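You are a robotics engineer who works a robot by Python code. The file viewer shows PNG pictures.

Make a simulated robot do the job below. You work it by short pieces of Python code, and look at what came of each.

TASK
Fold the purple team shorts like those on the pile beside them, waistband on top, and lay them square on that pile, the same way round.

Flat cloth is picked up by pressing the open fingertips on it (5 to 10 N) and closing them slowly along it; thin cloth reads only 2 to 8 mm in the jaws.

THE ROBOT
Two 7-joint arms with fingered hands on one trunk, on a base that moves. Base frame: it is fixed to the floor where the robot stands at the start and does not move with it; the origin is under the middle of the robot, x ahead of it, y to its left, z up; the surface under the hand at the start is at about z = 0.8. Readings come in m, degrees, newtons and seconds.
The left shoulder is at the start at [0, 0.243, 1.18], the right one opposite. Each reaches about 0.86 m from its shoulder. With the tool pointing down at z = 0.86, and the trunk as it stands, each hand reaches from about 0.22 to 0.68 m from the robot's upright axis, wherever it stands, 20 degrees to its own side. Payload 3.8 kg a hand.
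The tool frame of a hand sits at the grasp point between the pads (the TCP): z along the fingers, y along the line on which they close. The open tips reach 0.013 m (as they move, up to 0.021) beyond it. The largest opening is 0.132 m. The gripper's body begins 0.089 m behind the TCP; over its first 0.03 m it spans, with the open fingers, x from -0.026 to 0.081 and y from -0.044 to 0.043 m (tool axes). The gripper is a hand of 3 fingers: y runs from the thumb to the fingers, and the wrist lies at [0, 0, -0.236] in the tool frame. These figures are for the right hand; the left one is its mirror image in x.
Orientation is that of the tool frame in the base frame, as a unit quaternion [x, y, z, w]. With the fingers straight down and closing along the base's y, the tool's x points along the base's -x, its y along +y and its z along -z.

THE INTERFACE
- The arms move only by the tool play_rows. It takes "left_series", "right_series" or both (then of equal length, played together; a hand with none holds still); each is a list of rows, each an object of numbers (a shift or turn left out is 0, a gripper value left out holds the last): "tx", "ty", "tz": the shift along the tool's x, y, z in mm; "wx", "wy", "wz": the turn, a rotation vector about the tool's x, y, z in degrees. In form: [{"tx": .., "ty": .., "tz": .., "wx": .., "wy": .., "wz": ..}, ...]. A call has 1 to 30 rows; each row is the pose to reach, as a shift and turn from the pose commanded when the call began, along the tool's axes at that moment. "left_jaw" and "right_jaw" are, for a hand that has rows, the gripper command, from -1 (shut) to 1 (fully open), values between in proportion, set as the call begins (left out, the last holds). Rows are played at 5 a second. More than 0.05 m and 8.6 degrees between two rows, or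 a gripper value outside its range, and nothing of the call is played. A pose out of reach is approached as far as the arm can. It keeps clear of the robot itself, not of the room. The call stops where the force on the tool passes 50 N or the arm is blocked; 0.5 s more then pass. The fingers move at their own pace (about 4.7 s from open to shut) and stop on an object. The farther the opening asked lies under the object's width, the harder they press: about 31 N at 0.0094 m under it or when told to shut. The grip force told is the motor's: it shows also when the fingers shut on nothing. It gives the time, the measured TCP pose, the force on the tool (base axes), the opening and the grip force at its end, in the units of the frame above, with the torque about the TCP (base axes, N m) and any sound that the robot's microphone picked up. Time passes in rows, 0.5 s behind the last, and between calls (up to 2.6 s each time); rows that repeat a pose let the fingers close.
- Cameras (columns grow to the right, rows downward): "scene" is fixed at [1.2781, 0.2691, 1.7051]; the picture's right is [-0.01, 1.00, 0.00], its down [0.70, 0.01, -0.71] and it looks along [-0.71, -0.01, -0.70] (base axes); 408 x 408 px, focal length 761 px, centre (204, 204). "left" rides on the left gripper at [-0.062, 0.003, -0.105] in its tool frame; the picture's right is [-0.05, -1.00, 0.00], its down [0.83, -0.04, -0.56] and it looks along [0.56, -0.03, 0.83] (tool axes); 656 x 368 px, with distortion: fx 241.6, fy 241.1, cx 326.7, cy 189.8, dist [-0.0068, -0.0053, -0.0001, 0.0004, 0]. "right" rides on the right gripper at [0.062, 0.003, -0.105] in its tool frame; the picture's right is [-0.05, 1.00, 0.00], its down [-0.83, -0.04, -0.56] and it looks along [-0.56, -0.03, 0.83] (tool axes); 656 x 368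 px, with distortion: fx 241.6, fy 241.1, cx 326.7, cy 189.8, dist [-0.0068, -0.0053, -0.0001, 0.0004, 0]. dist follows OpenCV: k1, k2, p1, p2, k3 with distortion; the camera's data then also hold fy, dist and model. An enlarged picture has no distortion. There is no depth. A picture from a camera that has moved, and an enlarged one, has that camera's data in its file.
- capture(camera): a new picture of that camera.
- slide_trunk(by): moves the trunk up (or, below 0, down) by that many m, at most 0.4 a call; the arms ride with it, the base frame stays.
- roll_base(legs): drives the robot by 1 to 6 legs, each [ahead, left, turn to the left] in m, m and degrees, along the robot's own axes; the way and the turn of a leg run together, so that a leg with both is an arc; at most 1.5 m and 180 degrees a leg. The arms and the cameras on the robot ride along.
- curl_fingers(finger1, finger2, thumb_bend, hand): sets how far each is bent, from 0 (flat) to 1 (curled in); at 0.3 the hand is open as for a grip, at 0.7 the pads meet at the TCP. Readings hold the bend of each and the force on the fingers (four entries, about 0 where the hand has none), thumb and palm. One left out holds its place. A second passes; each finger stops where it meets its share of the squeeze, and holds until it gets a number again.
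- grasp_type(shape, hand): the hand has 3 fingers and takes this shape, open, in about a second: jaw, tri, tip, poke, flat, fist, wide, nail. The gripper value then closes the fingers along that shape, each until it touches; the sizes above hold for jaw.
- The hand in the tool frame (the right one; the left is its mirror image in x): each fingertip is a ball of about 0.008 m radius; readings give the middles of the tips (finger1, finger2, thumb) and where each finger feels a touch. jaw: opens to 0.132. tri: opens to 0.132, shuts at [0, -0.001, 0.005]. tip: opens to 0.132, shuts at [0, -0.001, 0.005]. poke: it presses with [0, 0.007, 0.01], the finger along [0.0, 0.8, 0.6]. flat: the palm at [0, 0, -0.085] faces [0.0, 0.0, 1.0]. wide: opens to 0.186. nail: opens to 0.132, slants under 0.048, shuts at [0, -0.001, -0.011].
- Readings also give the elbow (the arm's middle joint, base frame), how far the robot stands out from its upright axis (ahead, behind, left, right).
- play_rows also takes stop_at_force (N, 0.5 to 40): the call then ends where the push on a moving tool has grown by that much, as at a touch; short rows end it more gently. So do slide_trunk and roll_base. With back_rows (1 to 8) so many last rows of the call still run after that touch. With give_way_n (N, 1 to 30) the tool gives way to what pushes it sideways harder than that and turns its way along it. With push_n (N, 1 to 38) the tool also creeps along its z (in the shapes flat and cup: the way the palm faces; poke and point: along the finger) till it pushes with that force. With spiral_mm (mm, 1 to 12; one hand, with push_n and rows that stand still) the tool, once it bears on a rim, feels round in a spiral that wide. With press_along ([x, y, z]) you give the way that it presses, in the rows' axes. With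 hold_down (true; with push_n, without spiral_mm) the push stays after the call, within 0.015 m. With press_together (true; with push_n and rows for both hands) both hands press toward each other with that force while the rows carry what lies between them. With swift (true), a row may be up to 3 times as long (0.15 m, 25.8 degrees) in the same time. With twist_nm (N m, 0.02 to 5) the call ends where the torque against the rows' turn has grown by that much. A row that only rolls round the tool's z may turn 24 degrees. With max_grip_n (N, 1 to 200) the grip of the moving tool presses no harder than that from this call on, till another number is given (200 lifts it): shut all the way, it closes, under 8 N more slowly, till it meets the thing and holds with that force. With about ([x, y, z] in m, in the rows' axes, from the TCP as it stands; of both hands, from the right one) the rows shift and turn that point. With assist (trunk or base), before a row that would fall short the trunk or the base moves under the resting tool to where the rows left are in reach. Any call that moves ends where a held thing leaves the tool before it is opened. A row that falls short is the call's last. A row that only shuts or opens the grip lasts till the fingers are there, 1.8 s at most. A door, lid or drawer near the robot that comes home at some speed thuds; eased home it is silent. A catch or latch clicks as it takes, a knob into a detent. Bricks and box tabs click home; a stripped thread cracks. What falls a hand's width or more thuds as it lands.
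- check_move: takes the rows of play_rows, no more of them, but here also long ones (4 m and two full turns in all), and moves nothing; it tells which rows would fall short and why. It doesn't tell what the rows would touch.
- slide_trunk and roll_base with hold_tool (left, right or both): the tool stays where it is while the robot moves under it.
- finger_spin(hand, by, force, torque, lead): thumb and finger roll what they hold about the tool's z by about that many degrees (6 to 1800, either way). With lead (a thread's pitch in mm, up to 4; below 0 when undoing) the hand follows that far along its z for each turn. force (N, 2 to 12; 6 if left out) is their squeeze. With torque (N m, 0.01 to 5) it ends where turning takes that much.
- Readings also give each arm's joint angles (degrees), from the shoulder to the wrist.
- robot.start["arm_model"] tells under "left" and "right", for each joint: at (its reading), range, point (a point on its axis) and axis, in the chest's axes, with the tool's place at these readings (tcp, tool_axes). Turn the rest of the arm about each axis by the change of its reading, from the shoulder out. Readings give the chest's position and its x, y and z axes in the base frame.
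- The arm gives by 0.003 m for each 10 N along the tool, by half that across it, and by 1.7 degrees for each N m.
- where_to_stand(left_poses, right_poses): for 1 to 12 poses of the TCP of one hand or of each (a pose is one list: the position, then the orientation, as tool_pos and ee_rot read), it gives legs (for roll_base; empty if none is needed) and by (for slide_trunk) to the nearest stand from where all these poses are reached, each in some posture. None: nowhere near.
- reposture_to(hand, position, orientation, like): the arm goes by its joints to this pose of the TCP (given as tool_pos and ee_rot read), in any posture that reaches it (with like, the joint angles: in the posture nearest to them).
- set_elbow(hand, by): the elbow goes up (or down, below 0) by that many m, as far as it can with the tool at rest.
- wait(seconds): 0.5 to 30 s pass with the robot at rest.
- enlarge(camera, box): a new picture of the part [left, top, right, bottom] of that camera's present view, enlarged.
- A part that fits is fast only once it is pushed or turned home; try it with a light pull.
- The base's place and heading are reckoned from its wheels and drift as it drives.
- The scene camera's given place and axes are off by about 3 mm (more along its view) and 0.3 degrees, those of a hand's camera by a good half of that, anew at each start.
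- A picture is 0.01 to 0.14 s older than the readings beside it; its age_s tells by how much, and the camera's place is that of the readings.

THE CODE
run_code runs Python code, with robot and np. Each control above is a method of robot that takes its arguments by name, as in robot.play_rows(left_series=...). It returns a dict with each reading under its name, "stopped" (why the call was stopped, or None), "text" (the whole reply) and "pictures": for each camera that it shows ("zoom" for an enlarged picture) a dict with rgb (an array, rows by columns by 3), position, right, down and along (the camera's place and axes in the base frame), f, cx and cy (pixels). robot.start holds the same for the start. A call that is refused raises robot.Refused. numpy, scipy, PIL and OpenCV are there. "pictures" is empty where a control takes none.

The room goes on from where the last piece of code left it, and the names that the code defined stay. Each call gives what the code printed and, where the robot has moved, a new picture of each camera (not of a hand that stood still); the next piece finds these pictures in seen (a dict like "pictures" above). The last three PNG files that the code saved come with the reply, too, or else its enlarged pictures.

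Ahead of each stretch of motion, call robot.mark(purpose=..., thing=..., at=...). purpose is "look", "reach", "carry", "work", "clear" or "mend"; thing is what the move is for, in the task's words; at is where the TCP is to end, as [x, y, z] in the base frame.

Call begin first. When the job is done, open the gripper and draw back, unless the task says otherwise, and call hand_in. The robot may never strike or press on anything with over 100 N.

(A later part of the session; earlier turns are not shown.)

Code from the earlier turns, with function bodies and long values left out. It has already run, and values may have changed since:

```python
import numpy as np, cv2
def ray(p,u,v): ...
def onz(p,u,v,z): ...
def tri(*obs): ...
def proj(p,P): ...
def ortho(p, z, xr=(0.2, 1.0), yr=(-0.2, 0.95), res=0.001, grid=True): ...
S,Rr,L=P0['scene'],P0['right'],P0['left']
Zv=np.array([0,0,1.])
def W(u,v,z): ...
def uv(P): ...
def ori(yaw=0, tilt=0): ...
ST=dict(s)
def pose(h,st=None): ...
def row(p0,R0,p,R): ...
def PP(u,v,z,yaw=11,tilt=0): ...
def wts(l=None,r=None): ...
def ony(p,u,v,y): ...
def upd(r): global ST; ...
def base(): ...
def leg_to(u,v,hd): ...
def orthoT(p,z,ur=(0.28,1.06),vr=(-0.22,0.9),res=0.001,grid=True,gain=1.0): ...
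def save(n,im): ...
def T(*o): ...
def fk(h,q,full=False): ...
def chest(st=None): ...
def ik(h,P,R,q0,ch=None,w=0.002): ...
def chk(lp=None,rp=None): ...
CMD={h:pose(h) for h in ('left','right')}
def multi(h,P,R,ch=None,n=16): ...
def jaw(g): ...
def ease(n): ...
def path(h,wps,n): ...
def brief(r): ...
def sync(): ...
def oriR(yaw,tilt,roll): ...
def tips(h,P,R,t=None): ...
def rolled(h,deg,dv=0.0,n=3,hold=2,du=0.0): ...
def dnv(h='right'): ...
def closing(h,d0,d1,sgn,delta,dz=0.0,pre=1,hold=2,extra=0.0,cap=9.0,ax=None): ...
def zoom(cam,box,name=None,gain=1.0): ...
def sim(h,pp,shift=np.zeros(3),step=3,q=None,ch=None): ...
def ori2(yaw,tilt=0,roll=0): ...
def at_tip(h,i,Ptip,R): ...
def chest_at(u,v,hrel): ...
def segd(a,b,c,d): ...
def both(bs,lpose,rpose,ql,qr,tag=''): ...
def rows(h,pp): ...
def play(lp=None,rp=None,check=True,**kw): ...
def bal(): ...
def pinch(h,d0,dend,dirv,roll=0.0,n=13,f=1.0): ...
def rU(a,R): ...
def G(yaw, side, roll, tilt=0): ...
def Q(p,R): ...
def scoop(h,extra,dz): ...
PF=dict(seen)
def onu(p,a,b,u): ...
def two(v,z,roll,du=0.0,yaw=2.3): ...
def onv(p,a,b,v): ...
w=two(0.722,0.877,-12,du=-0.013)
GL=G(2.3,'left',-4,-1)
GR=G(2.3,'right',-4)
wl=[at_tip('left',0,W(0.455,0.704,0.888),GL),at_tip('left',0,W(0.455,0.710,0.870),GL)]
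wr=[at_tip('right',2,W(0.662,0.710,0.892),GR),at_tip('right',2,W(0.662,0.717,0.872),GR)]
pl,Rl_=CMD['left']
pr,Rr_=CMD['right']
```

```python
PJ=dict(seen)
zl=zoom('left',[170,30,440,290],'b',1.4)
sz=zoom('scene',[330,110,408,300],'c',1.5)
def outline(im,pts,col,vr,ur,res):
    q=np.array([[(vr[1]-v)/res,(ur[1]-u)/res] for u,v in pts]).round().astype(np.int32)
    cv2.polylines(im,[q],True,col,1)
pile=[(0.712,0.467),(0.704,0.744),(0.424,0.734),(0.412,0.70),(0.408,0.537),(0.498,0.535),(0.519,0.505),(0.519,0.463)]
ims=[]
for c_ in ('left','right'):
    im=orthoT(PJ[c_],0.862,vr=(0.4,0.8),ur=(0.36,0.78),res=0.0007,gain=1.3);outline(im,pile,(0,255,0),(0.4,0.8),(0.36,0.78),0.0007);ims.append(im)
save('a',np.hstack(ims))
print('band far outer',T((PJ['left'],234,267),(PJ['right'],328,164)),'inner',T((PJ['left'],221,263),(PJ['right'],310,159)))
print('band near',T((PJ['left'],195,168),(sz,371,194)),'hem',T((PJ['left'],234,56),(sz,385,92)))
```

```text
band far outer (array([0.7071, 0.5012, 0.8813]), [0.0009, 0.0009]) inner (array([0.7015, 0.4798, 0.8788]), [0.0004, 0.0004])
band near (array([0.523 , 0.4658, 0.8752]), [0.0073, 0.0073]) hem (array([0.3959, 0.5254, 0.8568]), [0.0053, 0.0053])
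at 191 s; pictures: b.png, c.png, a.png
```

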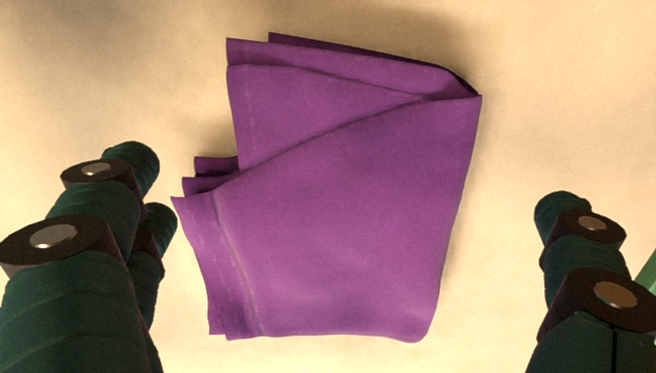

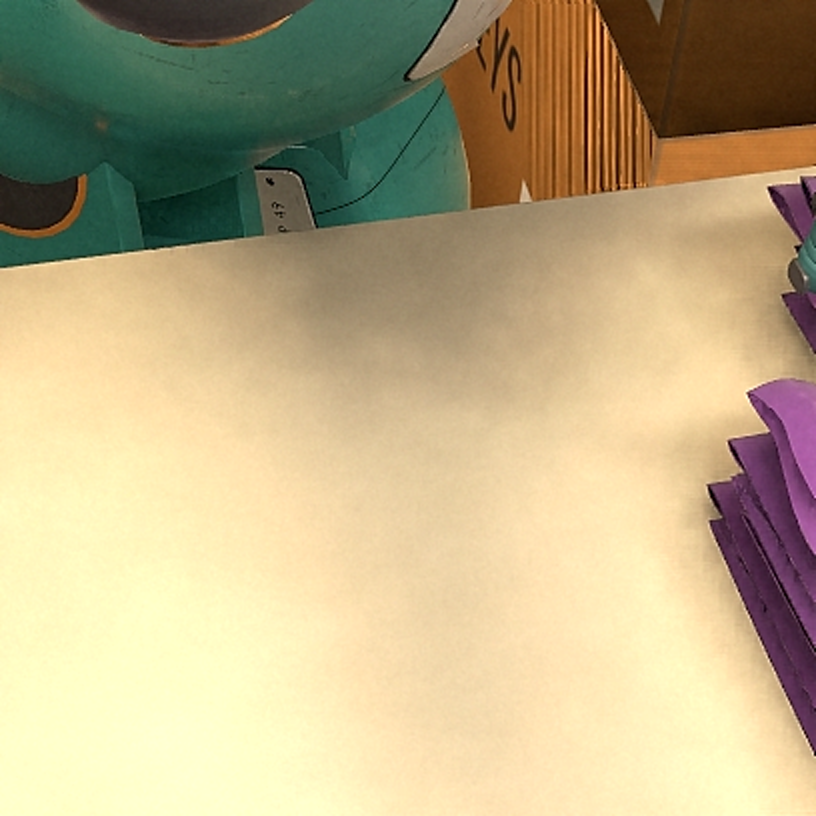

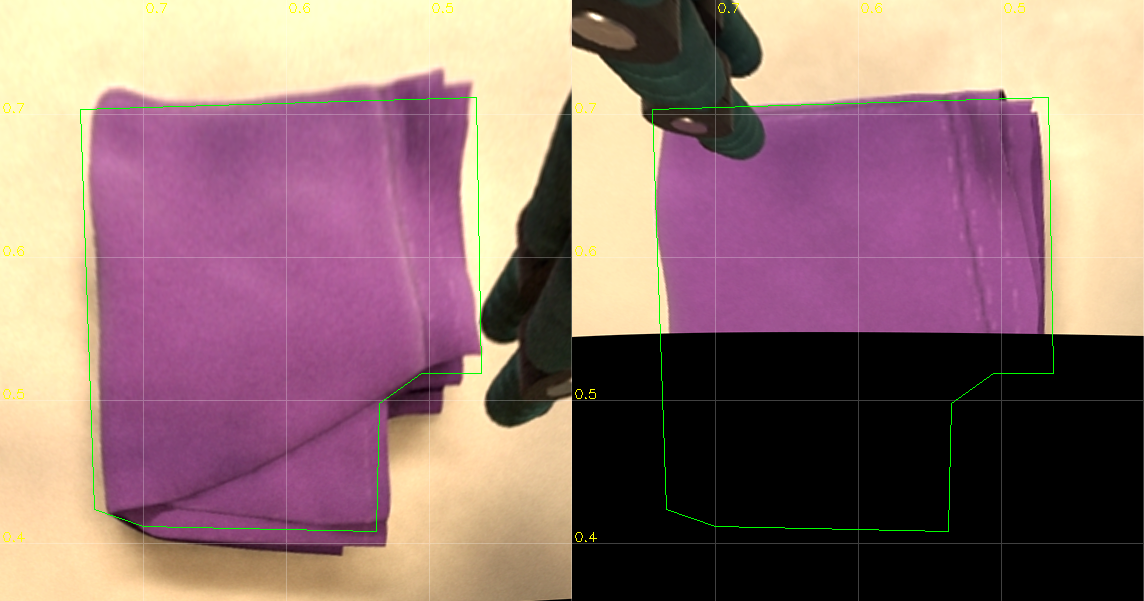

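```python
kw2=dict(vr=(-0.7,-0.1),ur=(0.35,1.05),res=0.0012)
save('a',np.hstack([orthoT(Rr,0.82,**kw2),orthoT(PF['right'],0.82,**kw2)]))
print(ST['left_finger_gap'],ST['right_finger_gap'],ST['left_contact_force'],ST['right_contact_force'])
```

```text
0.1313 0.1316 [-0.1, -0.3, 0.3] [0.2, 0.1, 0.0]
at 191 s; pictures: a.png
```

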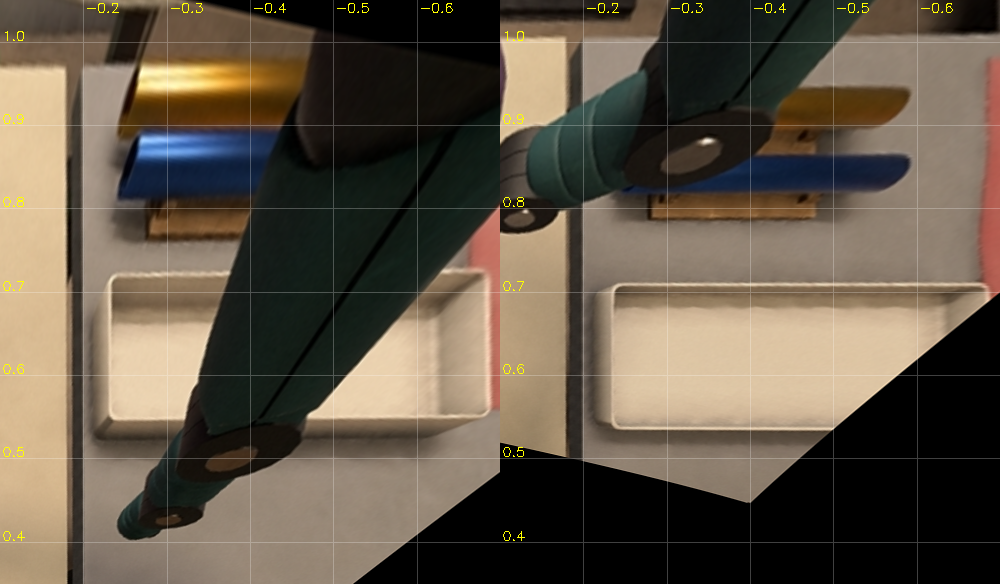

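Request:
hand_in()

```text
Handed in.
```

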